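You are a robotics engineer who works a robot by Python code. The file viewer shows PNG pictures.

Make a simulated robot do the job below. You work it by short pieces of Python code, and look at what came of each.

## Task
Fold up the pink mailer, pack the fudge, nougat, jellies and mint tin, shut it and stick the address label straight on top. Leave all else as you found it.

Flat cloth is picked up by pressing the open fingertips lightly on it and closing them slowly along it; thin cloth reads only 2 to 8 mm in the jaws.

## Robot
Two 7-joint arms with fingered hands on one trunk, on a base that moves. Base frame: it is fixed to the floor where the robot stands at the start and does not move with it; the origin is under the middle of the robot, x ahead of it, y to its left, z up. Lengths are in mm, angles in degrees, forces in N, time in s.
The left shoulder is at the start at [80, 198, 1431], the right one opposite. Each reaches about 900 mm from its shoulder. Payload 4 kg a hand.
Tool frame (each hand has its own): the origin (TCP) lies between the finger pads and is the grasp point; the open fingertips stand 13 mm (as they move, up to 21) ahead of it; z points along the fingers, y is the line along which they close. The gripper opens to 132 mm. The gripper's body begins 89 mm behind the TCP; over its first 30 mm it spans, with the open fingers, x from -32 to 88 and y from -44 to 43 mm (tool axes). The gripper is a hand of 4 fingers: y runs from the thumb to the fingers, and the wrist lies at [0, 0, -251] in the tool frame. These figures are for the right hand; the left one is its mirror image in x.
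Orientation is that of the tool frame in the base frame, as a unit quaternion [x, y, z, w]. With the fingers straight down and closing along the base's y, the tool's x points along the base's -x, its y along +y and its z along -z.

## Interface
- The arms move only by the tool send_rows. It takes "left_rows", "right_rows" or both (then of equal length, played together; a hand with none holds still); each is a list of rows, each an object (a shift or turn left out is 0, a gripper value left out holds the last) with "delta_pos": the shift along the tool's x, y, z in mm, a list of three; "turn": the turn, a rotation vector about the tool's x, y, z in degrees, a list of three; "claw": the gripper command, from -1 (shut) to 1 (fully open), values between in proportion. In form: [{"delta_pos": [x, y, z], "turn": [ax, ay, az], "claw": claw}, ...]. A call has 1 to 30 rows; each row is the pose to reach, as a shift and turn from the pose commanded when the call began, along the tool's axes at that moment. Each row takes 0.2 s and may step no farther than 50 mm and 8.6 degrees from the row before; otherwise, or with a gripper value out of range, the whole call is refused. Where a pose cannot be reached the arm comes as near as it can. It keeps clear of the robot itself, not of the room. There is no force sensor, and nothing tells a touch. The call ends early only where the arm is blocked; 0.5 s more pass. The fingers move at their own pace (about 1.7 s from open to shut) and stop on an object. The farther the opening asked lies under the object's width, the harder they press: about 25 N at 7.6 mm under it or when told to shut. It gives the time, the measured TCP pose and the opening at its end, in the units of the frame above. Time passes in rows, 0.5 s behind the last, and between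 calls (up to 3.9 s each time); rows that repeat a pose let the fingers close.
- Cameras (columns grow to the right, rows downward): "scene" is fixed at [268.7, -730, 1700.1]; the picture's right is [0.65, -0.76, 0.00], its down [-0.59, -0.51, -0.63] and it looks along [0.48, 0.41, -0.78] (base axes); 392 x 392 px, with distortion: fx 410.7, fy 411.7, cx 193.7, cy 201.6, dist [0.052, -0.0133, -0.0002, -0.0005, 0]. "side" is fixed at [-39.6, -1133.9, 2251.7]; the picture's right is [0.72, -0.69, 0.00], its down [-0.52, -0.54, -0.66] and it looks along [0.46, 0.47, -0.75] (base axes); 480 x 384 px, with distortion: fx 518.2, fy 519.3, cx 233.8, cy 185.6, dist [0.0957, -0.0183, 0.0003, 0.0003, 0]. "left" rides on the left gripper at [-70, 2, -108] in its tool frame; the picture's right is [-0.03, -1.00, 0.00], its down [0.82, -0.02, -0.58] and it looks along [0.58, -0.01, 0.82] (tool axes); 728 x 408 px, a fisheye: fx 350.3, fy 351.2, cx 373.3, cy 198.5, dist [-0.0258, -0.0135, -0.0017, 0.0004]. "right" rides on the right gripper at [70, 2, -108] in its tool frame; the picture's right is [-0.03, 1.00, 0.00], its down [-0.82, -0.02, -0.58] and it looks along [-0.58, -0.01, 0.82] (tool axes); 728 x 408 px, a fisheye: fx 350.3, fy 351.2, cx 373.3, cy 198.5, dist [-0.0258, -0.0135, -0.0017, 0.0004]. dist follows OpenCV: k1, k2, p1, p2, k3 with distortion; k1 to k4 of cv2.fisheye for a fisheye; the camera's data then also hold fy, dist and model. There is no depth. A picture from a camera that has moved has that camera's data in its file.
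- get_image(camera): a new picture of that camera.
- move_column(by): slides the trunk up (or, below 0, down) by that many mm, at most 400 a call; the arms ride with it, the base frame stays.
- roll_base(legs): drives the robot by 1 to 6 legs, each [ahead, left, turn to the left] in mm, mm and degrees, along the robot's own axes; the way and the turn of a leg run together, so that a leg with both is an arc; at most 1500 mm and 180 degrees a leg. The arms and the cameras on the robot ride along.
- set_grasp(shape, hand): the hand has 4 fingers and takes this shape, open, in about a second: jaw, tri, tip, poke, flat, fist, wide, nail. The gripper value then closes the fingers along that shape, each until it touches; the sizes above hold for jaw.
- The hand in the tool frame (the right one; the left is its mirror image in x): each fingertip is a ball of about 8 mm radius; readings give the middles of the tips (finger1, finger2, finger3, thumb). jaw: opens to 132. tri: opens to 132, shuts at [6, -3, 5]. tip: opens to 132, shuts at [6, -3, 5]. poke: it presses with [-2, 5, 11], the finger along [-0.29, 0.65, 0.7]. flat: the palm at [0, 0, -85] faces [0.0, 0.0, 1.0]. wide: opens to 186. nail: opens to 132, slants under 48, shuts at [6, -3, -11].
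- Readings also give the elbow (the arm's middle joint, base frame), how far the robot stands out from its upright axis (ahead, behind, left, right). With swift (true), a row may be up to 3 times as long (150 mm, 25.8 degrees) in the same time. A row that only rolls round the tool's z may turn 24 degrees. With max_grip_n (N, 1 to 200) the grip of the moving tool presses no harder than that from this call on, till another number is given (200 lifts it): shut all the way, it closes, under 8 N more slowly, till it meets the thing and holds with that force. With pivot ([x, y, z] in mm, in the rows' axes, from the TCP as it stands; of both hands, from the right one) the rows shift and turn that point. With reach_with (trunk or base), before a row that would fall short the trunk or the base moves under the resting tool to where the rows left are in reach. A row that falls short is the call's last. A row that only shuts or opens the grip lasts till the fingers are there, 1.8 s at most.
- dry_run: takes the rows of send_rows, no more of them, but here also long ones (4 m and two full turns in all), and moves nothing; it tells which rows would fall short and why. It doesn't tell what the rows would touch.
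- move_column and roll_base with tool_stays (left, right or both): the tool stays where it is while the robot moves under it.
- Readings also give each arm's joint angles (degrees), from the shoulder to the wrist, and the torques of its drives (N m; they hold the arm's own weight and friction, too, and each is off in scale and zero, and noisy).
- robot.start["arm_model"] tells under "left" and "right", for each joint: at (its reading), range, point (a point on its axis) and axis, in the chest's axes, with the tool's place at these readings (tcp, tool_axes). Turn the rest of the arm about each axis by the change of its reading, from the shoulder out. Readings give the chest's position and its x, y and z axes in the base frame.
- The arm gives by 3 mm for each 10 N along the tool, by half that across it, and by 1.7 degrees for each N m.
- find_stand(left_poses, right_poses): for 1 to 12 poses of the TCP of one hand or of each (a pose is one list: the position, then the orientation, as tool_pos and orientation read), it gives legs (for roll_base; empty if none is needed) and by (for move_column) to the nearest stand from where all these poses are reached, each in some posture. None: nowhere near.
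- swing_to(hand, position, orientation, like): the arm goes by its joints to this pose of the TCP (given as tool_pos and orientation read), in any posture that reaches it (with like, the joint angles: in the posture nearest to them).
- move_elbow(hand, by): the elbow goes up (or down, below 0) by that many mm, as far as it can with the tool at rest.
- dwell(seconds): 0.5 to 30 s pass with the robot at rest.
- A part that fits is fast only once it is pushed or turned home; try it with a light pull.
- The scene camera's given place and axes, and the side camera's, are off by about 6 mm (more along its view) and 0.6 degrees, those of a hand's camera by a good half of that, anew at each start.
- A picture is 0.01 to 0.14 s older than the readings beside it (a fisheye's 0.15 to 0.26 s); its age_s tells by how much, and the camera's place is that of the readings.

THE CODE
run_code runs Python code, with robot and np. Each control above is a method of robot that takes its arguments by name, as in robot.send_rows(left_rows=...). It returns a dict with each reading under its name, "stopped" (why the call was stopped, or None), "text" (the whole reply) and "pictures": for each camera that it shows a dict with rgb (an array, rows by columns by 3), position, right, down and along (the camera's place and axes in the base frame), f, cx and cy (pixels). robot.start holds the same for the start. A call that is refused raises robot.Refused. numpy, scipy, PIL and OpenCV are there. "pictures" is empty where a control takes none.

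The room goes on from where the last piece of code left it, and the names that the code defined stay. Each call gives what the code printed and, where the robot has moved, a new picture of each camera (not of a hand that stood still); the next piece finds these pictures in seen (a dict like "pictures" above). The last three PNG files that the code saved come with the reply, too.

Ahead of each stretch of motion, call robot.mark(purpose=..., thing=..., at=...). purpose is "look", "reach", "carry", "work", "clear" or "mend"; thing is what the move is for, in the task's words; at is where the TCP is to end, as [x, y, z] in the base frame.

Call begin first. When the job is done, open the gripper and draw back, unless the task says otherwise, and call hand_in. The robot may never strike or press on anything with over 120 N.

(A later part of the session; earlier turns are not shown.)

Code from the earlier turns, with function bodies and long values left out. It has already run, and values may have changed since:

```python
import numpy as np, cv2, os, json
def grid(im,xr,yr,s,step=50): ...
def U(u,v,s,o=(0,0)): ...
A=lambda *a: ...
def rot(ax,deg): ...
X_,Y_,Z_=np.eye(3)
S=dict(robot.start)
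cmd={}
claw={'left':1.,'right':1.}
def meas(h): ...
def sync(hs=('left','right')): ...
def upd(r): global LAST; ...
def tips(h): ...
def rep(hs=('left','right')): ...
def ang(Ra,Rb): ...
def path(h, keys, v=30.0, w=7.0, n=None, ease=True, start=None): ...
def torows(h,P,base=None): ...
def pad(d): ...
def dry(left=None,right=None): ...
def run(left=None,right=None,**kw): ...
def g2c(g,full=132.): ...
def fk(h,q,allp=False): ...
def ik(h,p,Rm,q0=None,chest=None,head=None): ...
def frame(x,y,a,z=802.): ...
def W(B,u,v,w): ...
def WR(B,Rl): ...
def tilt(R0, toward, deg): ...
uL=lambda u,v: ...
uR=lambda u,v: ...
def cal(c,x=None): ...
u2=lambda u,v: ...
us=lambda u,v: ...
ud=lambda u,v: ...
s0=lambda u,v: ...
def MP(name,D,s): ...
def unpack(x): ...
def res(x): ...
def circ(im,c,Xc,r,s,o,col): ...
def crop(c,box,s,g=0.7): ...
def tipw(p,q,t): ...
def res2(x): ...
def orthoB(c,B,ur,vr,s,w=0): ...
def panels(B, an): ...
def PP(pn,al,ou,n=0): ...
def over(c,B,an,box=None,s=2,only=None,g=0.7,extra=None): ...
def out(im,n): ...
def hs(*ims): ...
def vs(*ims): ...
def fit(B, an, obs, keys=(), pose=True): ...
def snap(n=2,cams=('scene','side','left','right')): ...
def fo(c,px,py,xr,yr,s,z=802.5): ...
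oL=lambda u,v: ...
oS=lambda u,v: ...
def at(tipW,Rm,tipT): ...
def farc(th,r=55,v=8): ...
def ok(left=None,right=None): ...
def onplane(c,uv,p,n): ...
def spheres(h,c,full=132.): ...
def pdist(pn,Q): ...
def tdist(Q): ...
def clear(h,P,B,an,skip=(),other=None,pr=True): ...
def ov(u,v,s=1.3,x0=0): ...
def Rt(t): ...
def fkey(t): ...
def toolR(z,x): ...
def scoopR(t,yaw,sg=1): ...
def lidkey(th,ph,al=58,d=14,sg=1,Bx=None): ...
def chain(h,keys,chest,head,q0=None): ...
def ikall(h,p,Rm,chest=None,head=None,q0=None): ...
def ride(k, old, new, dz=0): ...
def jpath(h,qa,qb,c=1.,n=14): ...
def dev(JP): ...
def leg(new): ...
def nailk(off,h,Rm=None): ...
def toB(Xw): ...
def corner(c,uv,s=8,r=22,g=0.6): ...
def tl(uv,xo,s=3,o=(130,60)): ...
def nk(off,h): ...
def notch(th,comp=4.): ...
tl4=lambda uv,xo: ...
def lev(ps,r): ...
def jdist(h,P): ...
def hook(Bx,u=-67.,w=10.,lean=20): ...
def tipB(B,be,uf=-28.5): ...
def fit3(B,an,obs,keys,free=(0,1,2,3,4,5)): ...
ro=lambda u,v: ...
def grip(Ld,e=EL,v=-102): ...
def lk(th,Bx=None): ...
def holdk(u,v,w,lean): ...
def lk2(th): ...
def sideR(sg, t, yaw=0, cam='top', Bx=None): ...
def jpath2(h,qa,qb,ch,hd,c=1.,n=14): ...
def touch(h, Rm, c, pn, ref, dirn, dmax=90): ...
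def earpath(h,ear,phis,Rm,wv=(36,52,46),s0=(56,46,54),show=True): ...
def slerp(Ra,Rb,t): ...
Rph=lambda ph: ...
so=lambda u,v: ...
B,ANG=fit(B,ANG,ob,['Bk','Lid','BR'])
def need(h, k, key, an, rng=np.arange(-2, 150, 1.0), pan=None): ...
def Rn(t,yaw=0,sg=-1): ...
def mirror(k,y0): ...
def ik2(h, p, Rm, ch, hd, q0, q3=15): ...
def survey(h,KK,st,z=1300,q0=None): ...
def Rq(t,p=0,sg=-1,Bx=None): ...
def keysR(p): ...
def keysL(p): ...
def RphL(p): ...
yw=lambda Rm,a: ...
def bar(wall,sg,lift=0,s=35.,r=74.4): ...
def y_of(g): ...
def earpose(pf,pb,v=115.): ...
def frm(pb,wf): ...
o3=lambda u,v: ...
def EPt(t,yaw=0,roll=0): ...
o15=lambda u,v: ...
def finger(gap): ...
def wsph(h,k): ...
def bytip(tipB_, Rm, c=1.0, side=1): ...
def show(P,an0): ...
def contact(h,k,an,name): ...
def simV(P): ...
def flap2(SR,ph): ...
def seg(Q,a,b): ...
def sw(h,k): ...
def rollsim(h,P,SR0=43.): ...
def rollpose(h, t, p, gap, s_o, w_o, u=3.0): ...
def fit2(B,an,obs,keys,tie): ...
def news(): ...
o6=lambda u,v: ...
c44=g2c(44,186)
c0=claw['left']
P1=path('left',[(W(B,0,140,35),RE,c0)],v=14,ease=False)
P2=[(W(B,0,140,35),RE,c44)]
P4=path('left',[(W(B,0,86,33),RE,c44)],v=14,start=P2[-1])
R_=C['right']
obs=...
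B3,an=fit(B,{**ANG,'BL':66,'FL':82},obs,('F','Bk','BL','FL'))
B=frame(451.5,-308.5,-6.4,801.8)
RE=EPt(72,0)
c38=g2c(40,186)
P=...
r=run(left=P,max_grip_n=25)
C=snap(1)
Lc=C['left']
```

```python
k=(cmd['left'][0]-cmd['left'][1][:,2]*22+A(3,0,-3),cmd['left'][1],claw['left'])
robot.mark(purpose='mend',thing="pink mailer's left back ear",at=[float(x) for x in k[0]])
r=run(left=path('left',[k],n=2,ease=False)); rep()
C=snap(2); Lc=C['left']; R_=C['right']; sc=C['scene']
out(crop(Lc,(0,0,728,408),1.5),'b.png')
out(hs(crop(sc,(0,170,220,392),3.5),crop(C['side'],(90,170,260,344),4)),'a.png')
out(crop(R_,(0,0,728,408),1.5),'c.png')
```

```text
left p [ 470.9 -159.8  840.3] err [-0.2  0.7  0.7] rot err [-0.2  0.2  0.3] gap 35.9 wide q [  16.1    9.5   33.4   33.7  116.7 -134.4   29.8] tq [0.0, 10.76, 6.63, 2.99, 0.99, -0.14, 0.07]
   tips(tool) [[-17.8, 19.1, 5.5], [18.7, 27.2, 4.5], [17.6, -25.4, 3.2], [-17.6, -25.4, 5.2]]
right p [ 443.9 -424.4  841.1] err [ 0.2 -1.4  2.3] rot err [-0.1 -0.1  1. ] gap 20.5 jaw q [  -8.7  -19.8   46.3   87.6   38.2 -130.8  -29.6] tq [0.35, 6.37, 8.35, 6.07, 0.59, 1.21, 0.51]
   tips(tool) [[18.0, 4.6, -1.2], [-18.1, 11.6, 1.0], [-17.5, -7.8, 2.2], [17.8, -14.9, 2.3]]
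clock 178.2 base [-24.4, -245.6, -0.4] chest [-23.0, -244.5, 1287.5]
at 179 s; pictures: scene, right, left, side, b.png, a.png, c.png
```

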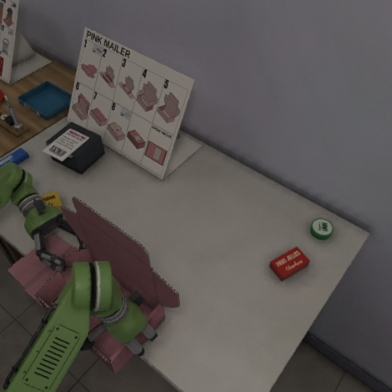

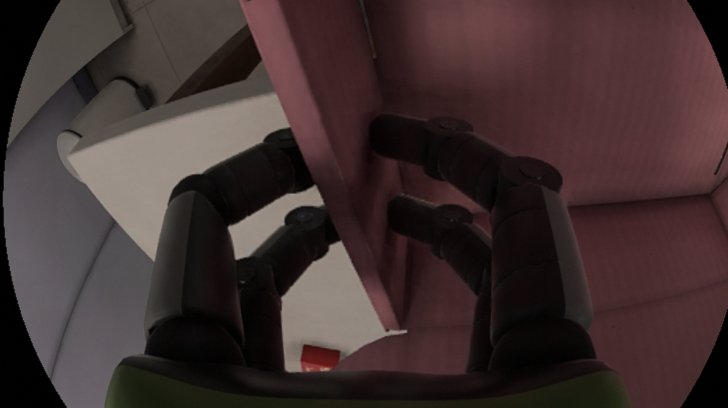

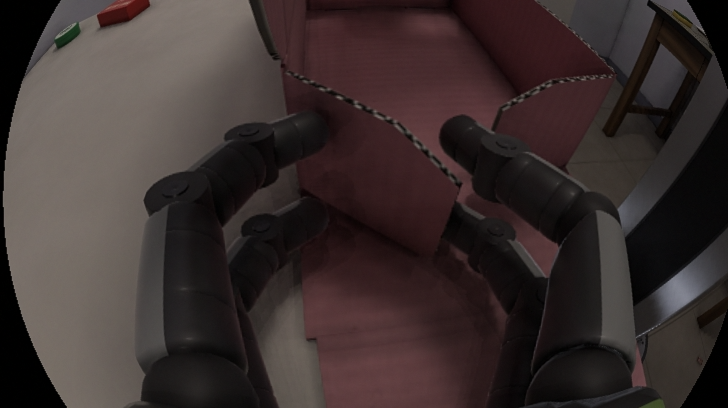

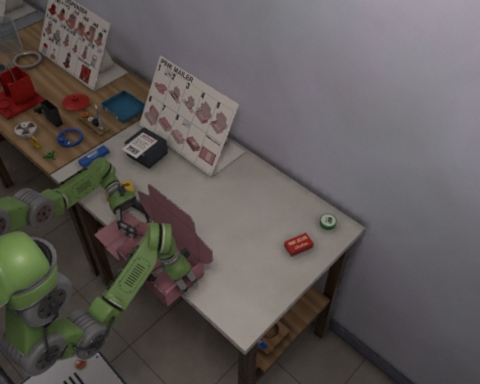

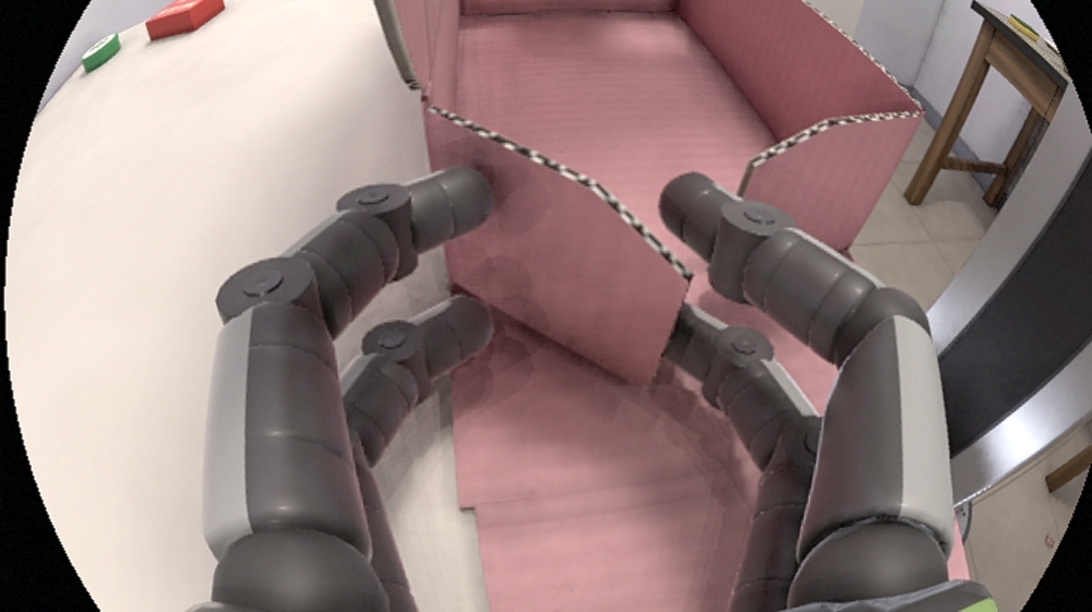

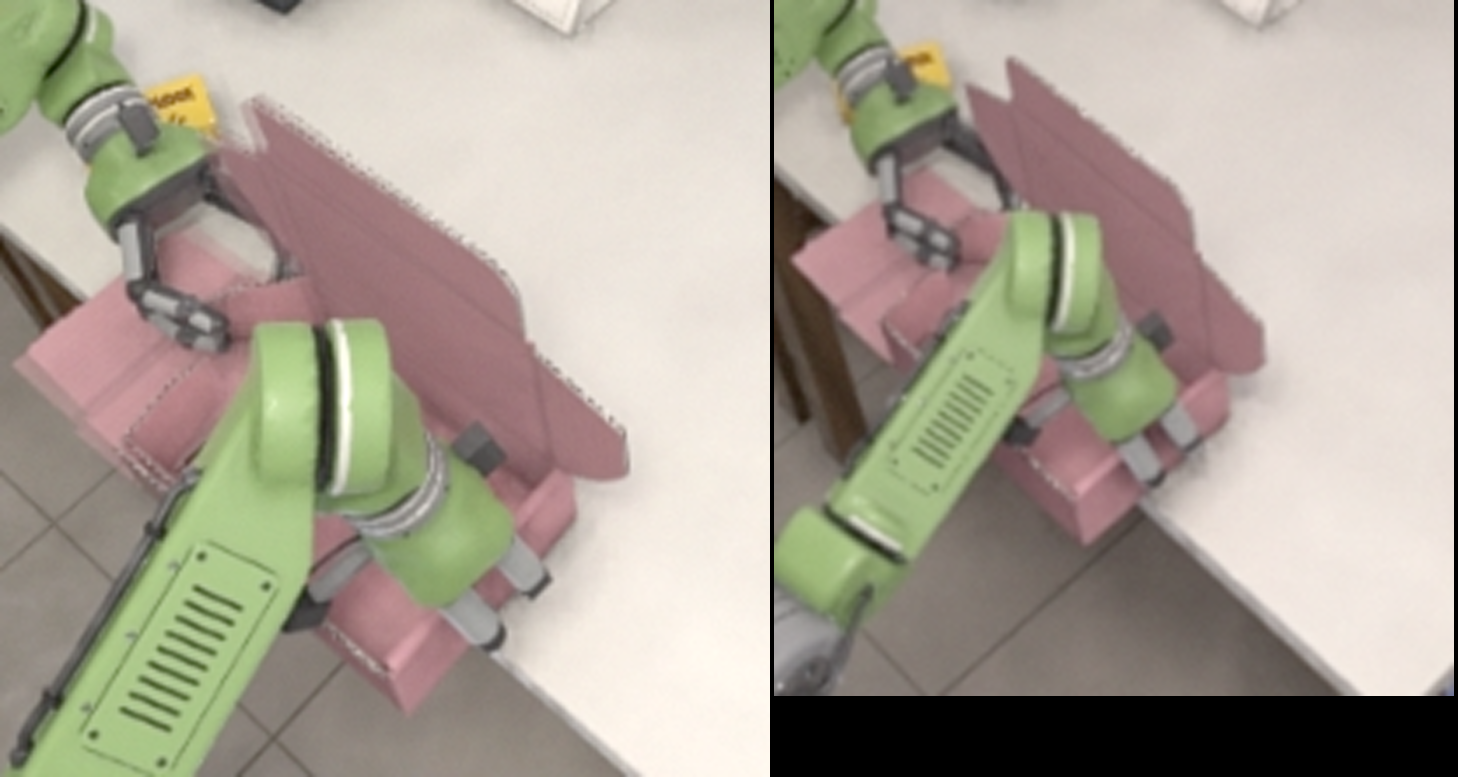

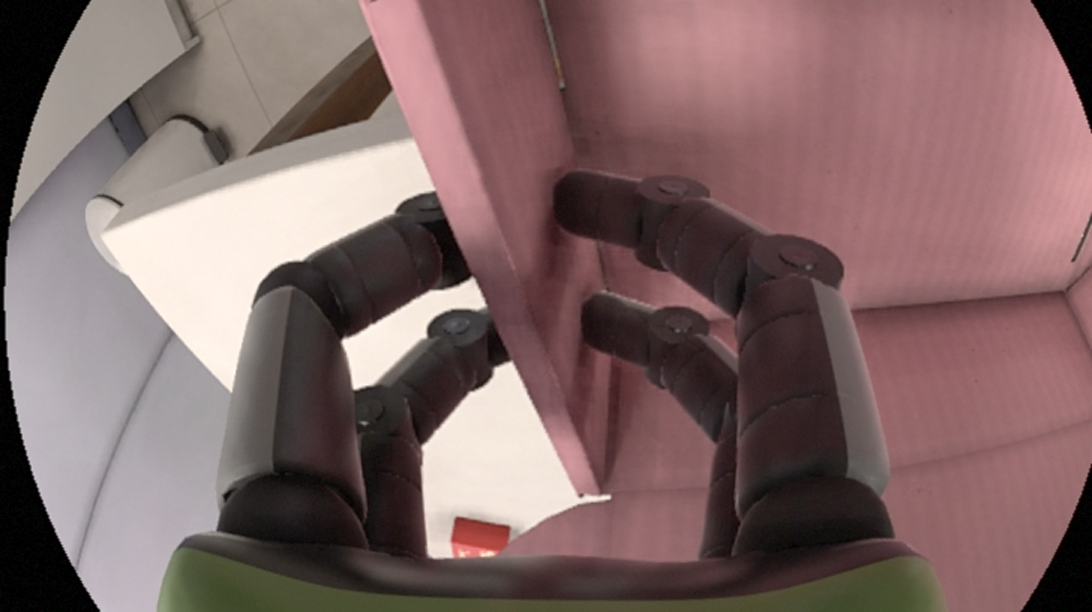

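```python
C=snap(2); Lc=C['left']; R_=C['right']; sc=C['scene']
o35=lambda u,v: U(u,v,3.5,(0,170))
obs=[(Lc,o15(752,162),'FL',53,72),(Lc,o15(828,121),'FL',65,47),(Lc,o15(924,112),'F',115,70.5),(Lc,o15(426,98),'Bk',115,71.5),(Lc,o15(648,384),'BL',6,72),(Lc,o15(692,275),'BL',53,72),(Lc,o15(595,184),'BL',65,47),(Lc,o15(461,507),'SL',77.5,71),(Lc,o15(454,283),'SL',77.5,0),
(R_,o15(1066,290),'Bk',115,0),(R_,o15(585,494),'SR',77.5,71),(sc,o35(408,715),'SR',-77.5,0),(sc,o35(578,512),'SR',77.5,0),(sc,o35(25,358),'IL',-71,69),(sc,o35(625,476),'DR',65,61.5),(C['side'],U(794-774,259,4,(90,170)),'IL',-71,69)]
B3,an=fit(frame(432,-308,3,801.8),{**ANG,'BL':55,'FL':82},obs,('F','Bk','BL','FL'))
B=B3; ANG.update(an)
out(over(Lc,B3,an,s=1.5),'b.png')
out(hs(over(C['scene'],B3,an,(0,170,220,392),s=3.5),over(C['side'],B3,an,(90,170,260,344),s=4)),'a.png')
print([np.round(toB(t),1) for t in tips('left')],[np.round(toB(t),1) for t in tips('right')])
```

```text
fit [ 433.  -312.7    2.6] {'F': 88.6, 'Bk': 91.3, 'BL': 49.4, 'FL': 79.5} res [0.5 1.2 3.9 3.2 2.4 0.8 0.2 1.  7.2 5.9 7.4 1.  1.9 1.1 1.4 2.1]
[array([ 62.2, 137.5,  53.7]), array([ 71.9, 148.3,  19.2]), array([ 20.1, 157.1,  20.9]), array([ 18.3, 144.6,  53.8])] [array([ -10.9, -104.6,   36.2]), array([  25.6, -103.8,   40.9]), array([  21.7, -122.8,   41.6]), array([ -13.7, -124.2,   34.9])]
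at 179 s; pictures: b.png, a.png
```

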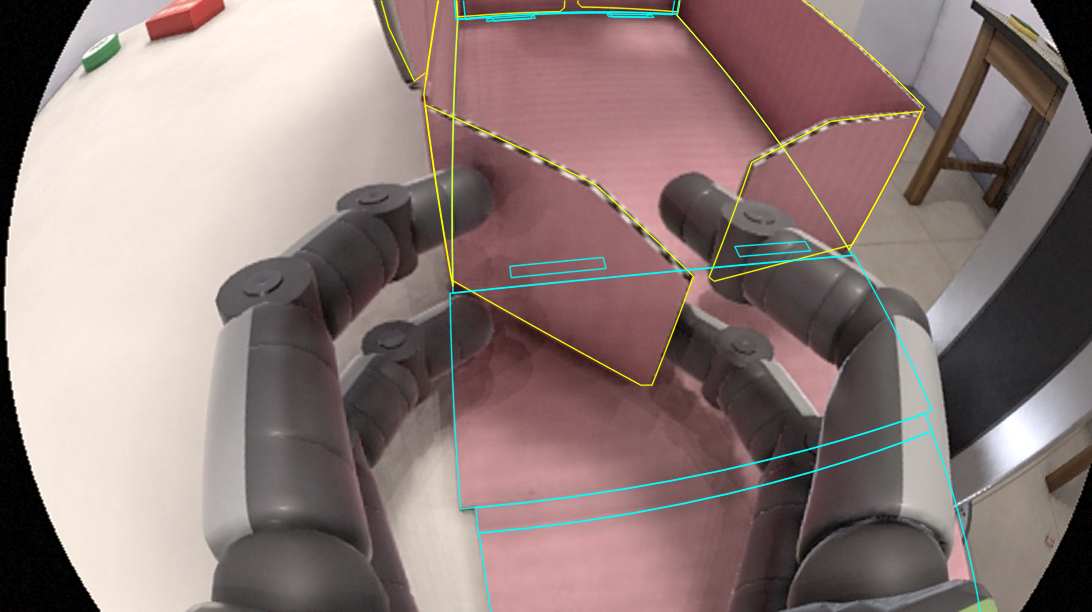

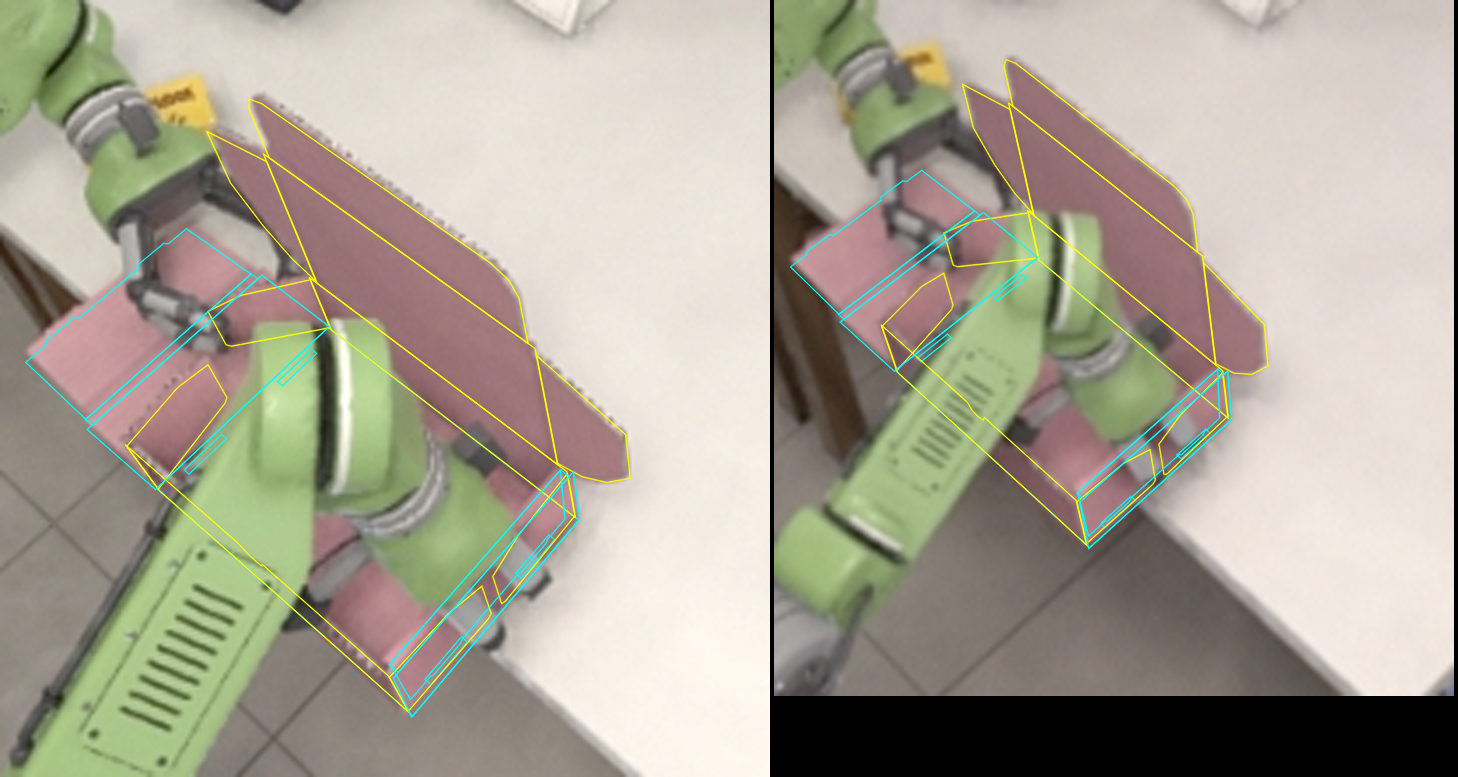

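```python
pr,Rr=cmd['right']; PRt=path('right',[(pr+A(0,0,0.5),rot(Z_,10.5)@Rr,-1.)],n=4,ease=False)
c40=claw['left']
def eartip(e,s=57,w=50): a=np.radians(e); return (76.5-s*np.sin(a)+9.5*np.cos(a),115+s*np.cos(a)+9.5*np.sin(a),w)
KE=[bytip(eartip(40,58,52),EPt(72,-6),c40),bytip(eartip(58),EPt(72,-3),c40)]+[bytip(eartip(e),EPt(72,0),c40) for e in(80,100,120,137)]
PE=path('left',KE,v=13,w=3)
for k in PE:
    nb=need('left',k,'BL',ANG,np.arange(20,150,2.),('BL',)); nf=need('left',k,'FL',ANG,np.arange(70,150,2.),('FL',))
    print(np.round(toB(k[0])),nb,nf,clear('left',[k],B,ANG,skip=('BL','FL'),pr=False))
hold=(cmd['left'][0],cmd['left'][1],c40)
print(ok(left=[hold]*3+PE,right=PRt))
```

```text
[ 43. 155.  38.] (np.float64(68.0), 'BL', 55, 69) None ['SL:11']
[ 38. 165.  38.] (np.float64(60.0), 'BL', 55, 79) None ['SL:11']
[ 30. 175.  37.] (np.float64(34.0), 'BL', 53, 49) None ['SL:11']
[ 21. 179.  37.] (np.float64(38.0), 'BL', 53, 57) None ['SL:10']
[ 11. 172.  35.] (np.float64(48.0), 'BL', 52, 58) None ['SL:8']
[  3. 161.  34.] (np.float64(62.0), 'BL', 51, 56) None ['SL:8']
[ -4. 150.  34.] (np.float64(74.0), 'BL', 51, 56) (np.float64(72.0), 'FL', 49, 51) ['SL:8']
[ -8. 137.  34.] (np.float64(88.0), 'BL', 51, 55) (np.float64(88.0), 'FL', 49, 42) ['SL:8']
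[ -9. 124.  34.] (np.float64(102.0), 'BL', 51, 56) (np.float64(106.0), 'FL', 49, 39) ['SL:8']
[ -7. 111.  34.] (np.float64(114.0), 'BL', 51, 56) (np.float64(122.0), 'FL', 49, 44) ['base:8']
[-3. 99. 34.] (np.float64(128.0), 'BL', 51, 56) (np.float64(130.0), 'FL', 49, 52) ['base:8']
[ 1. 92. 34.] (np.float64(136.0), 'BL', 51, 56) (np.float64(132.0), 'FL', 49, 60) ['base:8']
[ 3. 90. 34.] (np.float64(138.0), 'BL', 51, 56) (np.float64(132.0), 'FL', 49, 62) ['base:8']
every row is in reach
at 179 s; pictures: scene, side
```

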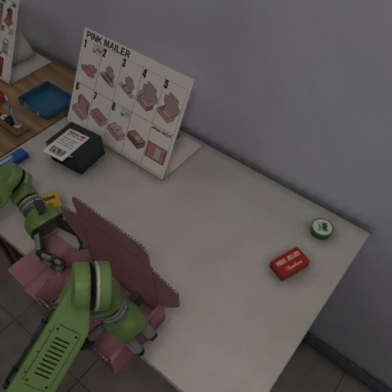

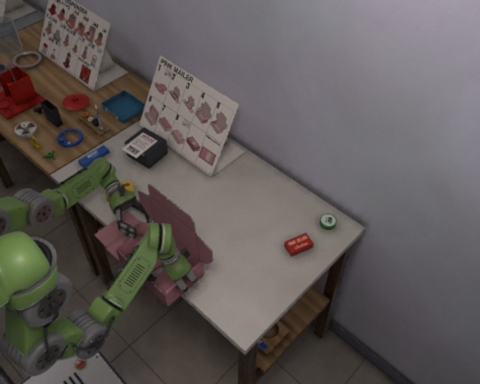

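```python
robot.mark(purpose='mend',thing="pink mailer's left back ear",at=[float(x) for x in PE[-1][0]])
r=run(left=[hold]*3+PE[:7],right=PRt); print(r); rep()
ANG['BL']=73
C=snap(2); Lc=C['left']; R_=C['right']; sc=C['scene']
out(over(Lc,B,ANG,s=1.5),'b.png')
out(hs(over(C['scene'],B,ANG,(0,170,220,392),s=3.5),over(C['side'],B,ANG,(90,170,260,344),s=4)),'a.png')
out(over(R_,B,ANG,s=1.3,only=['base','slot-11','slot-1-1','Bk']),'c.png')
```

```text
True
left p [ 422.  -163.3  836.8] err [0.1 0.1 0.6] rot err [0.  0.2 0.4] gap 40.5 wide q [  19.2  -12.8   44.6   48.9  115.3 -129.    32.1] tq [0.47, 7.21, 6.1, 3.8, 0.98, 0.42, 0.13]
   tips(tool) [[-18.4, 28.3, 4.7], [18.7, 27.2, 4.5], [17.6, -27.0, 5.5], [-18.3, -27.1, 4.4]]
right p [ 443.8 -421.8  840.8] err [0.1 1.2 1.5] rot err [0.1 0.  0.1] gap 19.7 jaw q [  -7.6  -20.    45.    89.4   39.4 -129.2  -40.5] tq [0.76, 4.88, 8.15, 5.78, 0.3, 0.08, -0.09]
   tips(tool) [[18.6, 8.3, -1.1], [-17.9, 9.8, 1.2], [-17.9, -9.3, 2.5], [17.6, -11.1, 1.6]]
clock 181.5 base [-24.3, -245.5, -0.4] chest [-24.0, -244.2, 1286.3]
at 181 s; pictures: scene, right, left, side, b.png, a.png, c.png
```

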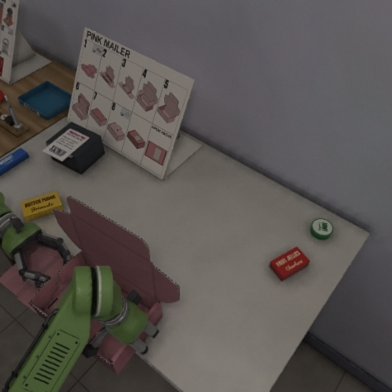

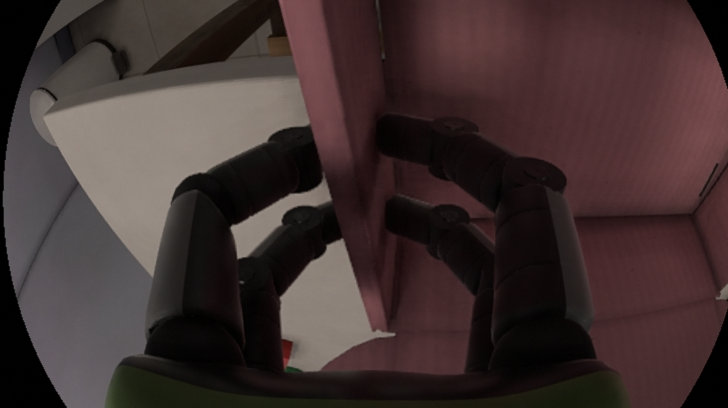

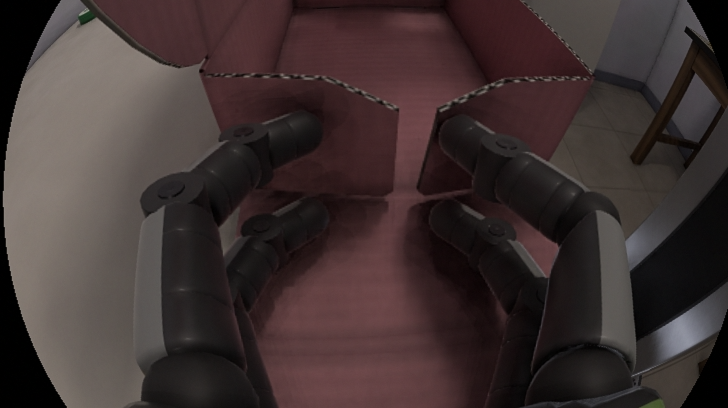

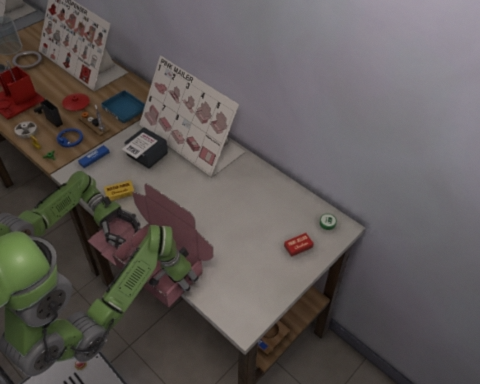

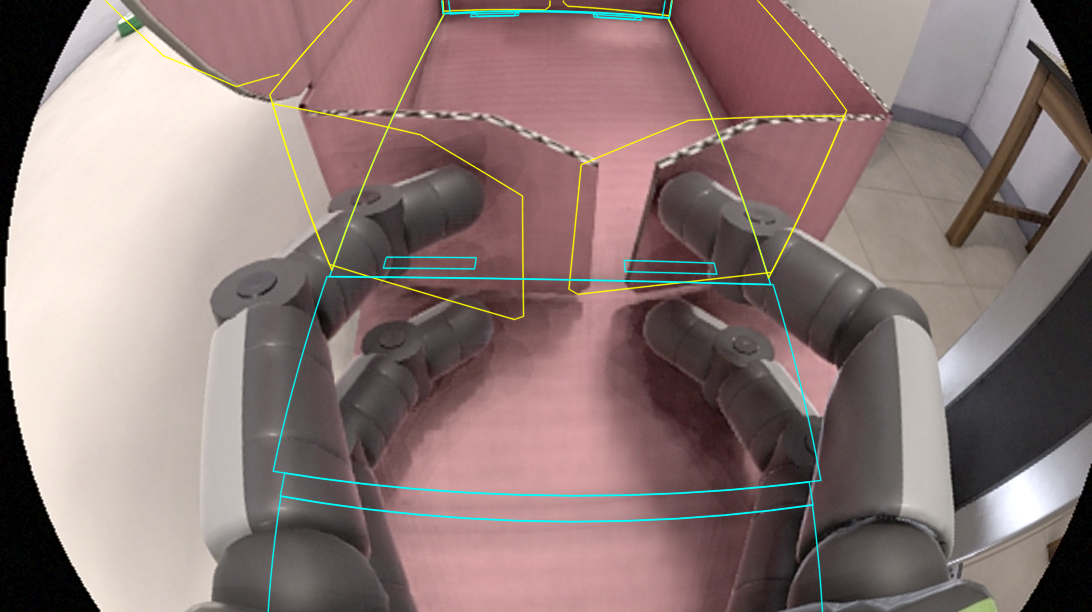

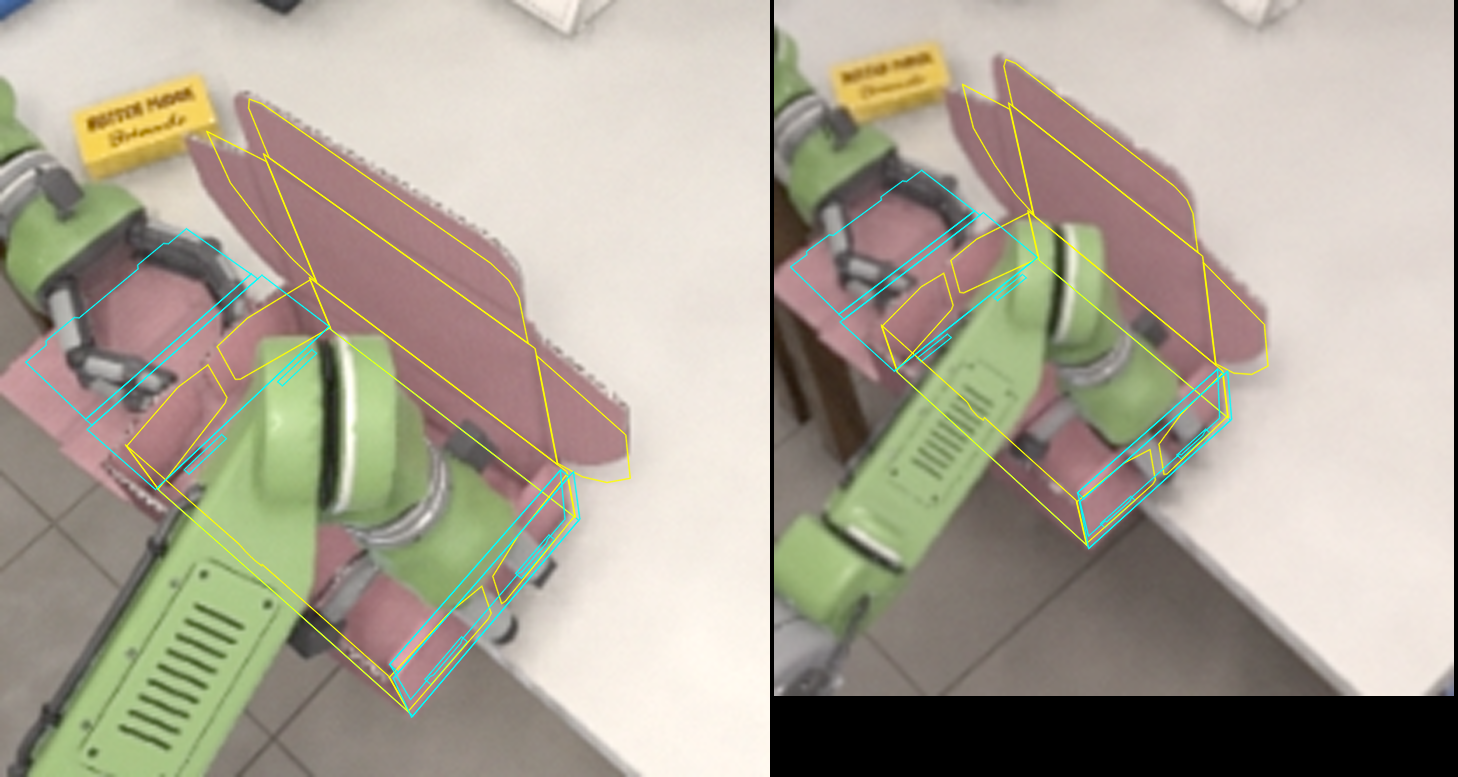

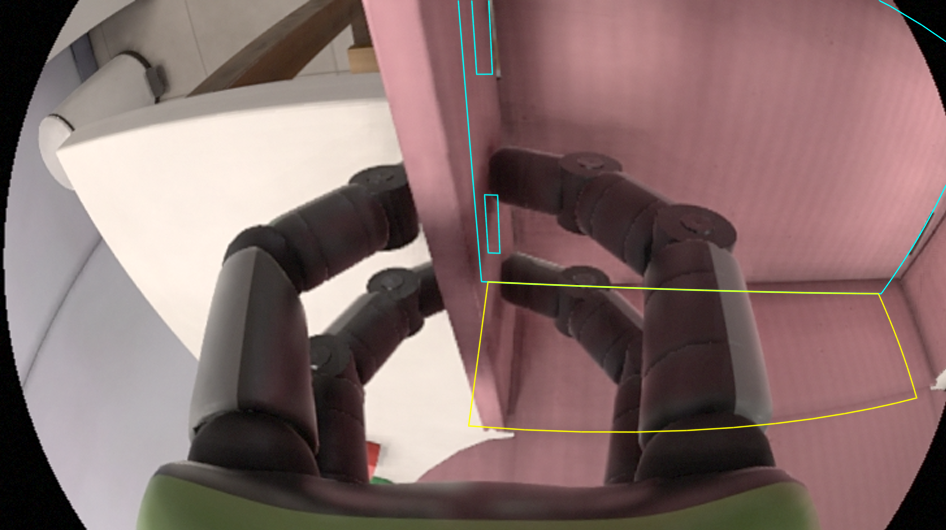

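```python
obs=[(Lc,o15(658,162),'FL',53,72),(Lc,o15(757,120),'FL',65,47),(Lc,o15(892,113),'F',115,70.5),(Lc,o15(303,104),'Bk',115,71.5),(Lc,o15(592,290),'BL',6,72),(Lc,o15(598,163),'BL',53,72),(Lc,o15(487,116),'BL',65,47),(Lc,o15(627,286),'FL',6,72),
(R_,ov(902,279),'Bk',115,0),(R_,ov(487,430),'SR',77.5,71),(sc,o35(412,716),'SR',-77.5,0),(sc,o35(-2,383),'IL',-71,69),(sc,o35(187,137),'DL',121,61.5)]
B,an=fit(frame(427,-308,6,801.8),{**ANG,'BL':80,'FL':82},obs,('F','Bk','BL','FL')); ANG.update(an)
KE=[bytip(eartip(e),EPt(72,-1.5),c40) for e in(100,120,139)]
PE=path('left',KE,v=13,w=3)
for k in PE:
    nb=need('left',k,'BL',ANG,np.arange(20,150,2.),('BL',)); nf=need('left',k,'FL',ANG,np.arange(70,150,2.),('FL',))
    print(np.round(toB(k[0])),nb,nf,clear('left',[k],B,ANG,skip=('BL','FL'),pr=False))
print(ok(left=PE))
r=run(left=PE); print(r); rep()
C=snap(2); Lc=C['left']; R_=C['right']; sc=C['scene']
out(over(Lc,B,{**ANG,'BL':135,'FL':133},s=1.5),'b.png')
out(hs(over(C['scene'],B,ANG,(0,170,220,392),s=3.5),over(C['side'],B,ANG,(70,170,260,344),s=4)),'a.png')
```

```text
fit [ 424.4 -310.2    7.1] {'F': 87.9, 'Bk': 87.9, 'BL': 81.5, 'FL': 81.9} res [0.4 1.  1.2 2.5 1.1 0.3 1.9 0.4 4.6 1.6 1.3 3.6 1.2]
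[ 10. 144.  34.] (np.float64(82.0), 'BL', 49, 43) (np.float64(80.0), 'FL', 48, 62) ['SL:8']
[ -2. 137.  34.] (np.float64(90.0), 'BL', 48, 53) (np.float64(86.0), 'FL', 48, 49) ['SL:8']
[ -9. 128.  34.] (np.float64(98.0), 'BL', 48, 58) (np.float64(100.0), 'FL', 48, 40) ['SL:8']
[ -8. 116.  34.] (np.float64(108.0), 'BL', 48, 59) (np.float64(114.0), 'FL', 48, 42) ['base:8']
[ -5. 103.  34.] (np.float64(122.0), 'BL', 48, 59) (np.float64(126.0), 'FL', 48, 49) ['base:8']
[ 1. 93. 34.] (np.float64(134.0), 'BL', 48, 58) (np.float64(130.0), 'FL', 48, 60) ['base:8']
[ 4. 89. 34.] (np.float64(138.0), 'BL', 48, 58) (np.float64(132.0), 'FL', 48, 64) ['base:8']
every row is in reach
True
left p [ 416.7 -220.5  837.4] err [-0.8  0.6  1.2] rot err [ 0.1  0.1 -0.1] gap 39.0 wide q [  10.9  -19.8   45.    56.9  108.5 -112.9   27.9] tq [0.89, 5.89, 6.5, 3.87, 1.08, 0.43, 0.08]
   tips(tool) [[-18.0, 27.5, 4.6], [18.7, 27.2, 4.5], [17.6, -27.0, 5.5], [-18.3, -27.7, 6.2]]
right p [ 443.8 -421.9  840.9] err [0.1 1.1 1.6] rot err [ 0.1  0.  -0. ] gap 19.3 jaw q [  -7.6  -20.    45.    89.4   39.4 -129.2  -40.5] tq [0.55, 5.33, 7.84, 5.37, 0.2, 0.14, -0.12]
   tips(tool) [[18.6, 8.3, -1.1], [-17.9, 9.8, 1.2], [-17.9, -9.3, 2.5], [17.5, -12.6, 1.9]]
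clock 183.3 base [-24.4, -245.5, -0.4] chest [-24.1, -244.2, 1286.3]
at 184 s; pictures: scene, left, side, b.png, a.png
```

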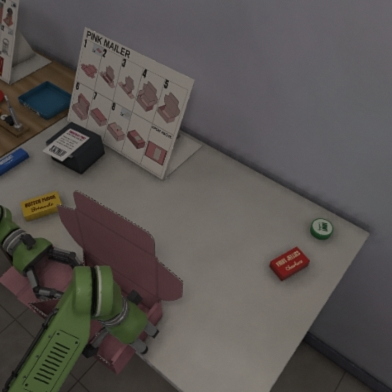

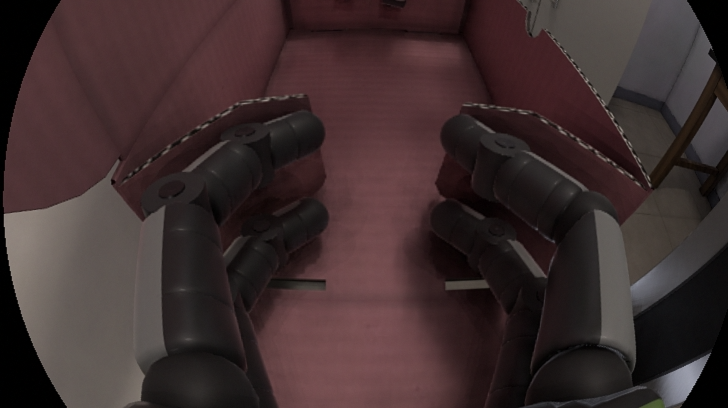

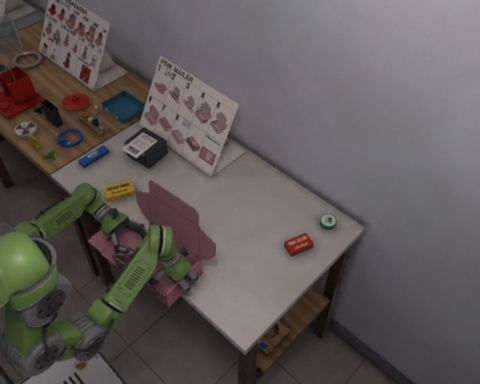

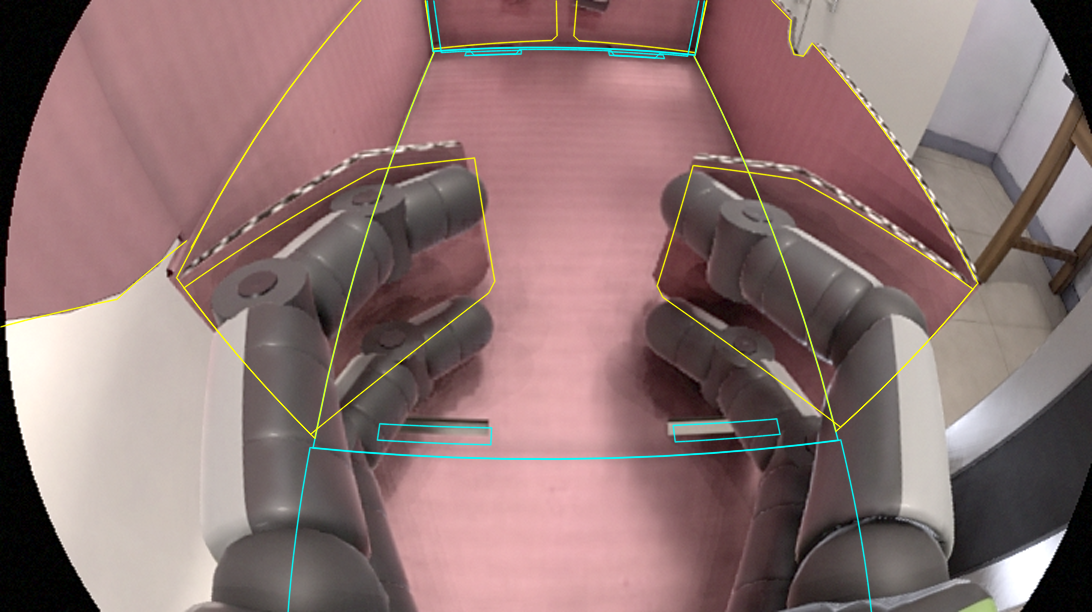

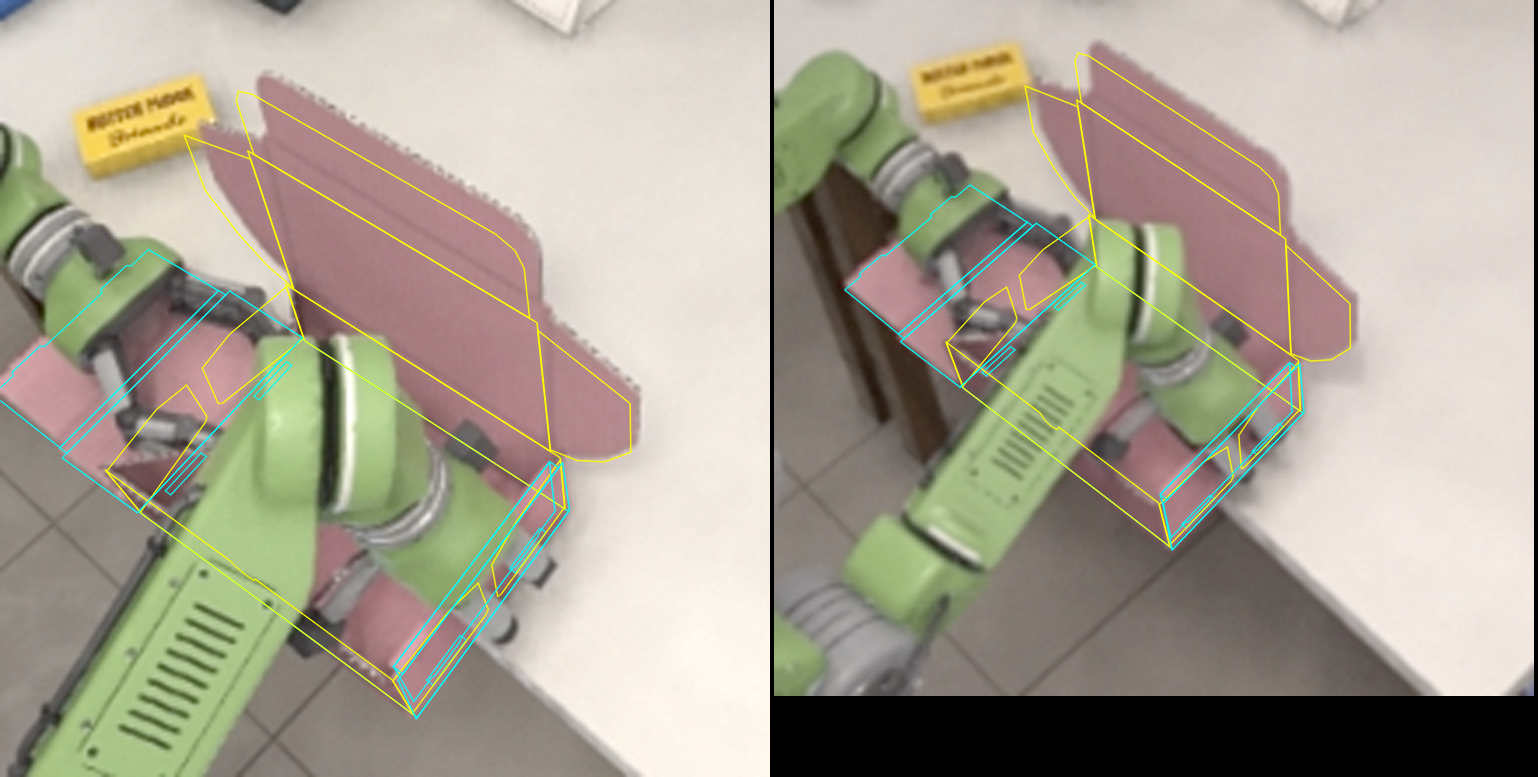

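```python
ANG.update(BL=76,FL=80,Bk=85,F=87)
G=42; cG=claw['left']
def rp(t,s_o,w_o,u,p=14,g=40):
    k=rollpose('left',t,p,g,s_o,w_o,u); return (k[0],k[1],cG)
def up(t,al,r,u,p=14,g=40,off=9.3):
    # the leading upper fingertip lies under the straight flap (angle al) at r from its crease
    Rm=Rq(t,p,1); f=finger(g)[0]; T=np.array([(x,y*f[0],f[1]) for x in(18,-18) for y in(1,-1)])@Rm.T@B[1]
    a=np.radians(al); n=A(0,-np.sin(a),np.cos(a)); i=(T@n).argmax()
    P=A(0,118+r*np.cos(a),-1.25+r*np.sin(a))-off*n
    return (W(B,u,P[1]-T[i,1],P[2]-T[i,2]),Rm,cG)
k0=up(84,0,165,-24,off=28); k1=up(84,0,120,-24,off=27)
print(toB(k0[0]),toB(k1[0]))
R1=Rq(80,14,1); Rs=cmd['left'][1]
KW=[(W(B,0,160,42),Rs,cG),(W(B,-8,215,64),rot(Z_,8)@slerp(Rs,R1,0.35),cG),(W(B,-20,285,55),slerp(Rs,R1,0.85),cG),(W(B,-24,305,5),R1,cG),(k0[0]+A(0,0,6),k0[1],cG),k1]
PW=path('left',KW,v=26,w=8)
clear('left',PW,B,ANG); print(len(PW),ok(left=PW))
survey('left',[(str(i),k[0],k[1]) for i,k in enumerate(PW[1::3]+PW[-1:])],(-24,-244,-0.4),1286,np.array(S['left_joint angles'],float))
```

```text
[-24.  286.4 -57. ] [-24.  241.4 -56. ]
left FL:-11 BL:-10 FL:-9 BL:5 SL:16 SL:20 IL:23 IL:26 IL:25 IL:23 IL:21 IL:20 IL:19 IL:21 IL:25 IL:18 table:23 IL:17 IL:9 IL:14 IL:7 IL:-2 IL:-5
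23 every row is in reach
   l 0 [  15   -7   15   80  113 -121   37] 
   l 1 [  25   -7   15   83  121 -134   40] 
   l 2 [  33  -13   15   93  121 -133   21] 
   l 3 [  40  -13   15   90  128 -140    1] 
   l 4 [  46   -9   15   84  138 -151  -15] 
   l 5 [  51   -4   15   67  139 -156  -43] 
   l 6 [  49    3   15   40  124 -141  -74] 
   l 7 [  43   -3   15   46  122 -132  -78] 
   l 8 [  43   -3   15   46  122 -132  -78]
at 184 s; pictures: scene, side
```

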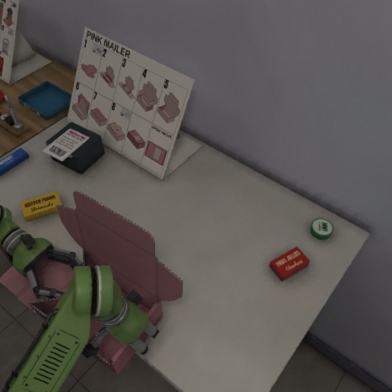

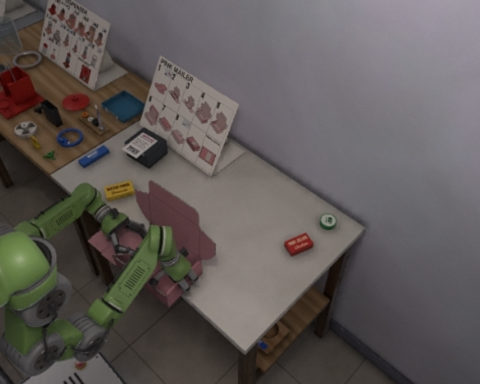

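```python
k0=up(84,0,165,-24,off=32); k1=up(84,0,121,-24,off=35)
KW=KW[:4]+[(k0[0]+A(0,0,6),k0[1],cG),k1]
PW=path('left',KW,v=26,w=8); clear('left',PW,B,ANG); print(len(PW),ok(left=PW))
robot.mark(purpose='reach',thing="pink mailer's left side flap",at=[float(x) for x in k1[0]])
r=run(left=PW[:6]); print(r); rep()
C=snap(2); Lc=C['left']; R_=C['right']; sc=C['scene']
out(over(Lc,B,ANG,s=1.5),'b.png')
out(hs(over(C['scene'],B,ANG,(0,170,220,392),s=3.5),over(C['side'],B,ANG,(70,170,260,344),s=4)),'a.png')
```

```text
left FL:-11 BL:-10 FL:-9 BL:5 SL:16 SL:20 IL:24 IL:26 IL:25 IL:23 IL:21 IL:20 IL:19 IL:21 IL:24 IL:18 table:23 IL:15 IL:11 IL:18 IL:13 IL:5 IL:1
23 every row is in reach
True
left p [ 398.2 -127.6  854.5] err [-0.2 -0.7  0.8] rot err [0.  0.  0.3] gap 39.6 wide q [  27.6  -25.5   49.3   61.6  115.9 -129.5   23.8] tq [0.67, 4.61, 6.18, 3.75, 1.15, 0.48, 0.09]
   tips(tool) [[-18.0, 28.2, 5.5], [18.7, 27.2, 4.5], [17.6, -27.0, 5.5], [-18.3, -27.8, 3.9]]
right p [ 443.8 -421.8  840.8] err [0.1 1.2 1.5] rot err [ 0.1  0.  -0. ] gap 19.7 jaw q [  -7.6  -19.9   45.    89.4   39.3 -129.1  -40.5] tq [0.4, 4.96, 8.0, 5.7, 0.25, 0.08, -0.11]
   tips(tool) [[18.6, 8.3, -1.1], [-17.9, 9.8, 1.2], [-17.9, -9.3, 2.5], [17.5, -12.6, 1.9]]
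clock 185.3 base [-24.3, -245.6, -0.4] chest [-24.4, -244.2, 1286.3]
at 185 s; pictures: scene, left, side, b.png, a.png
```

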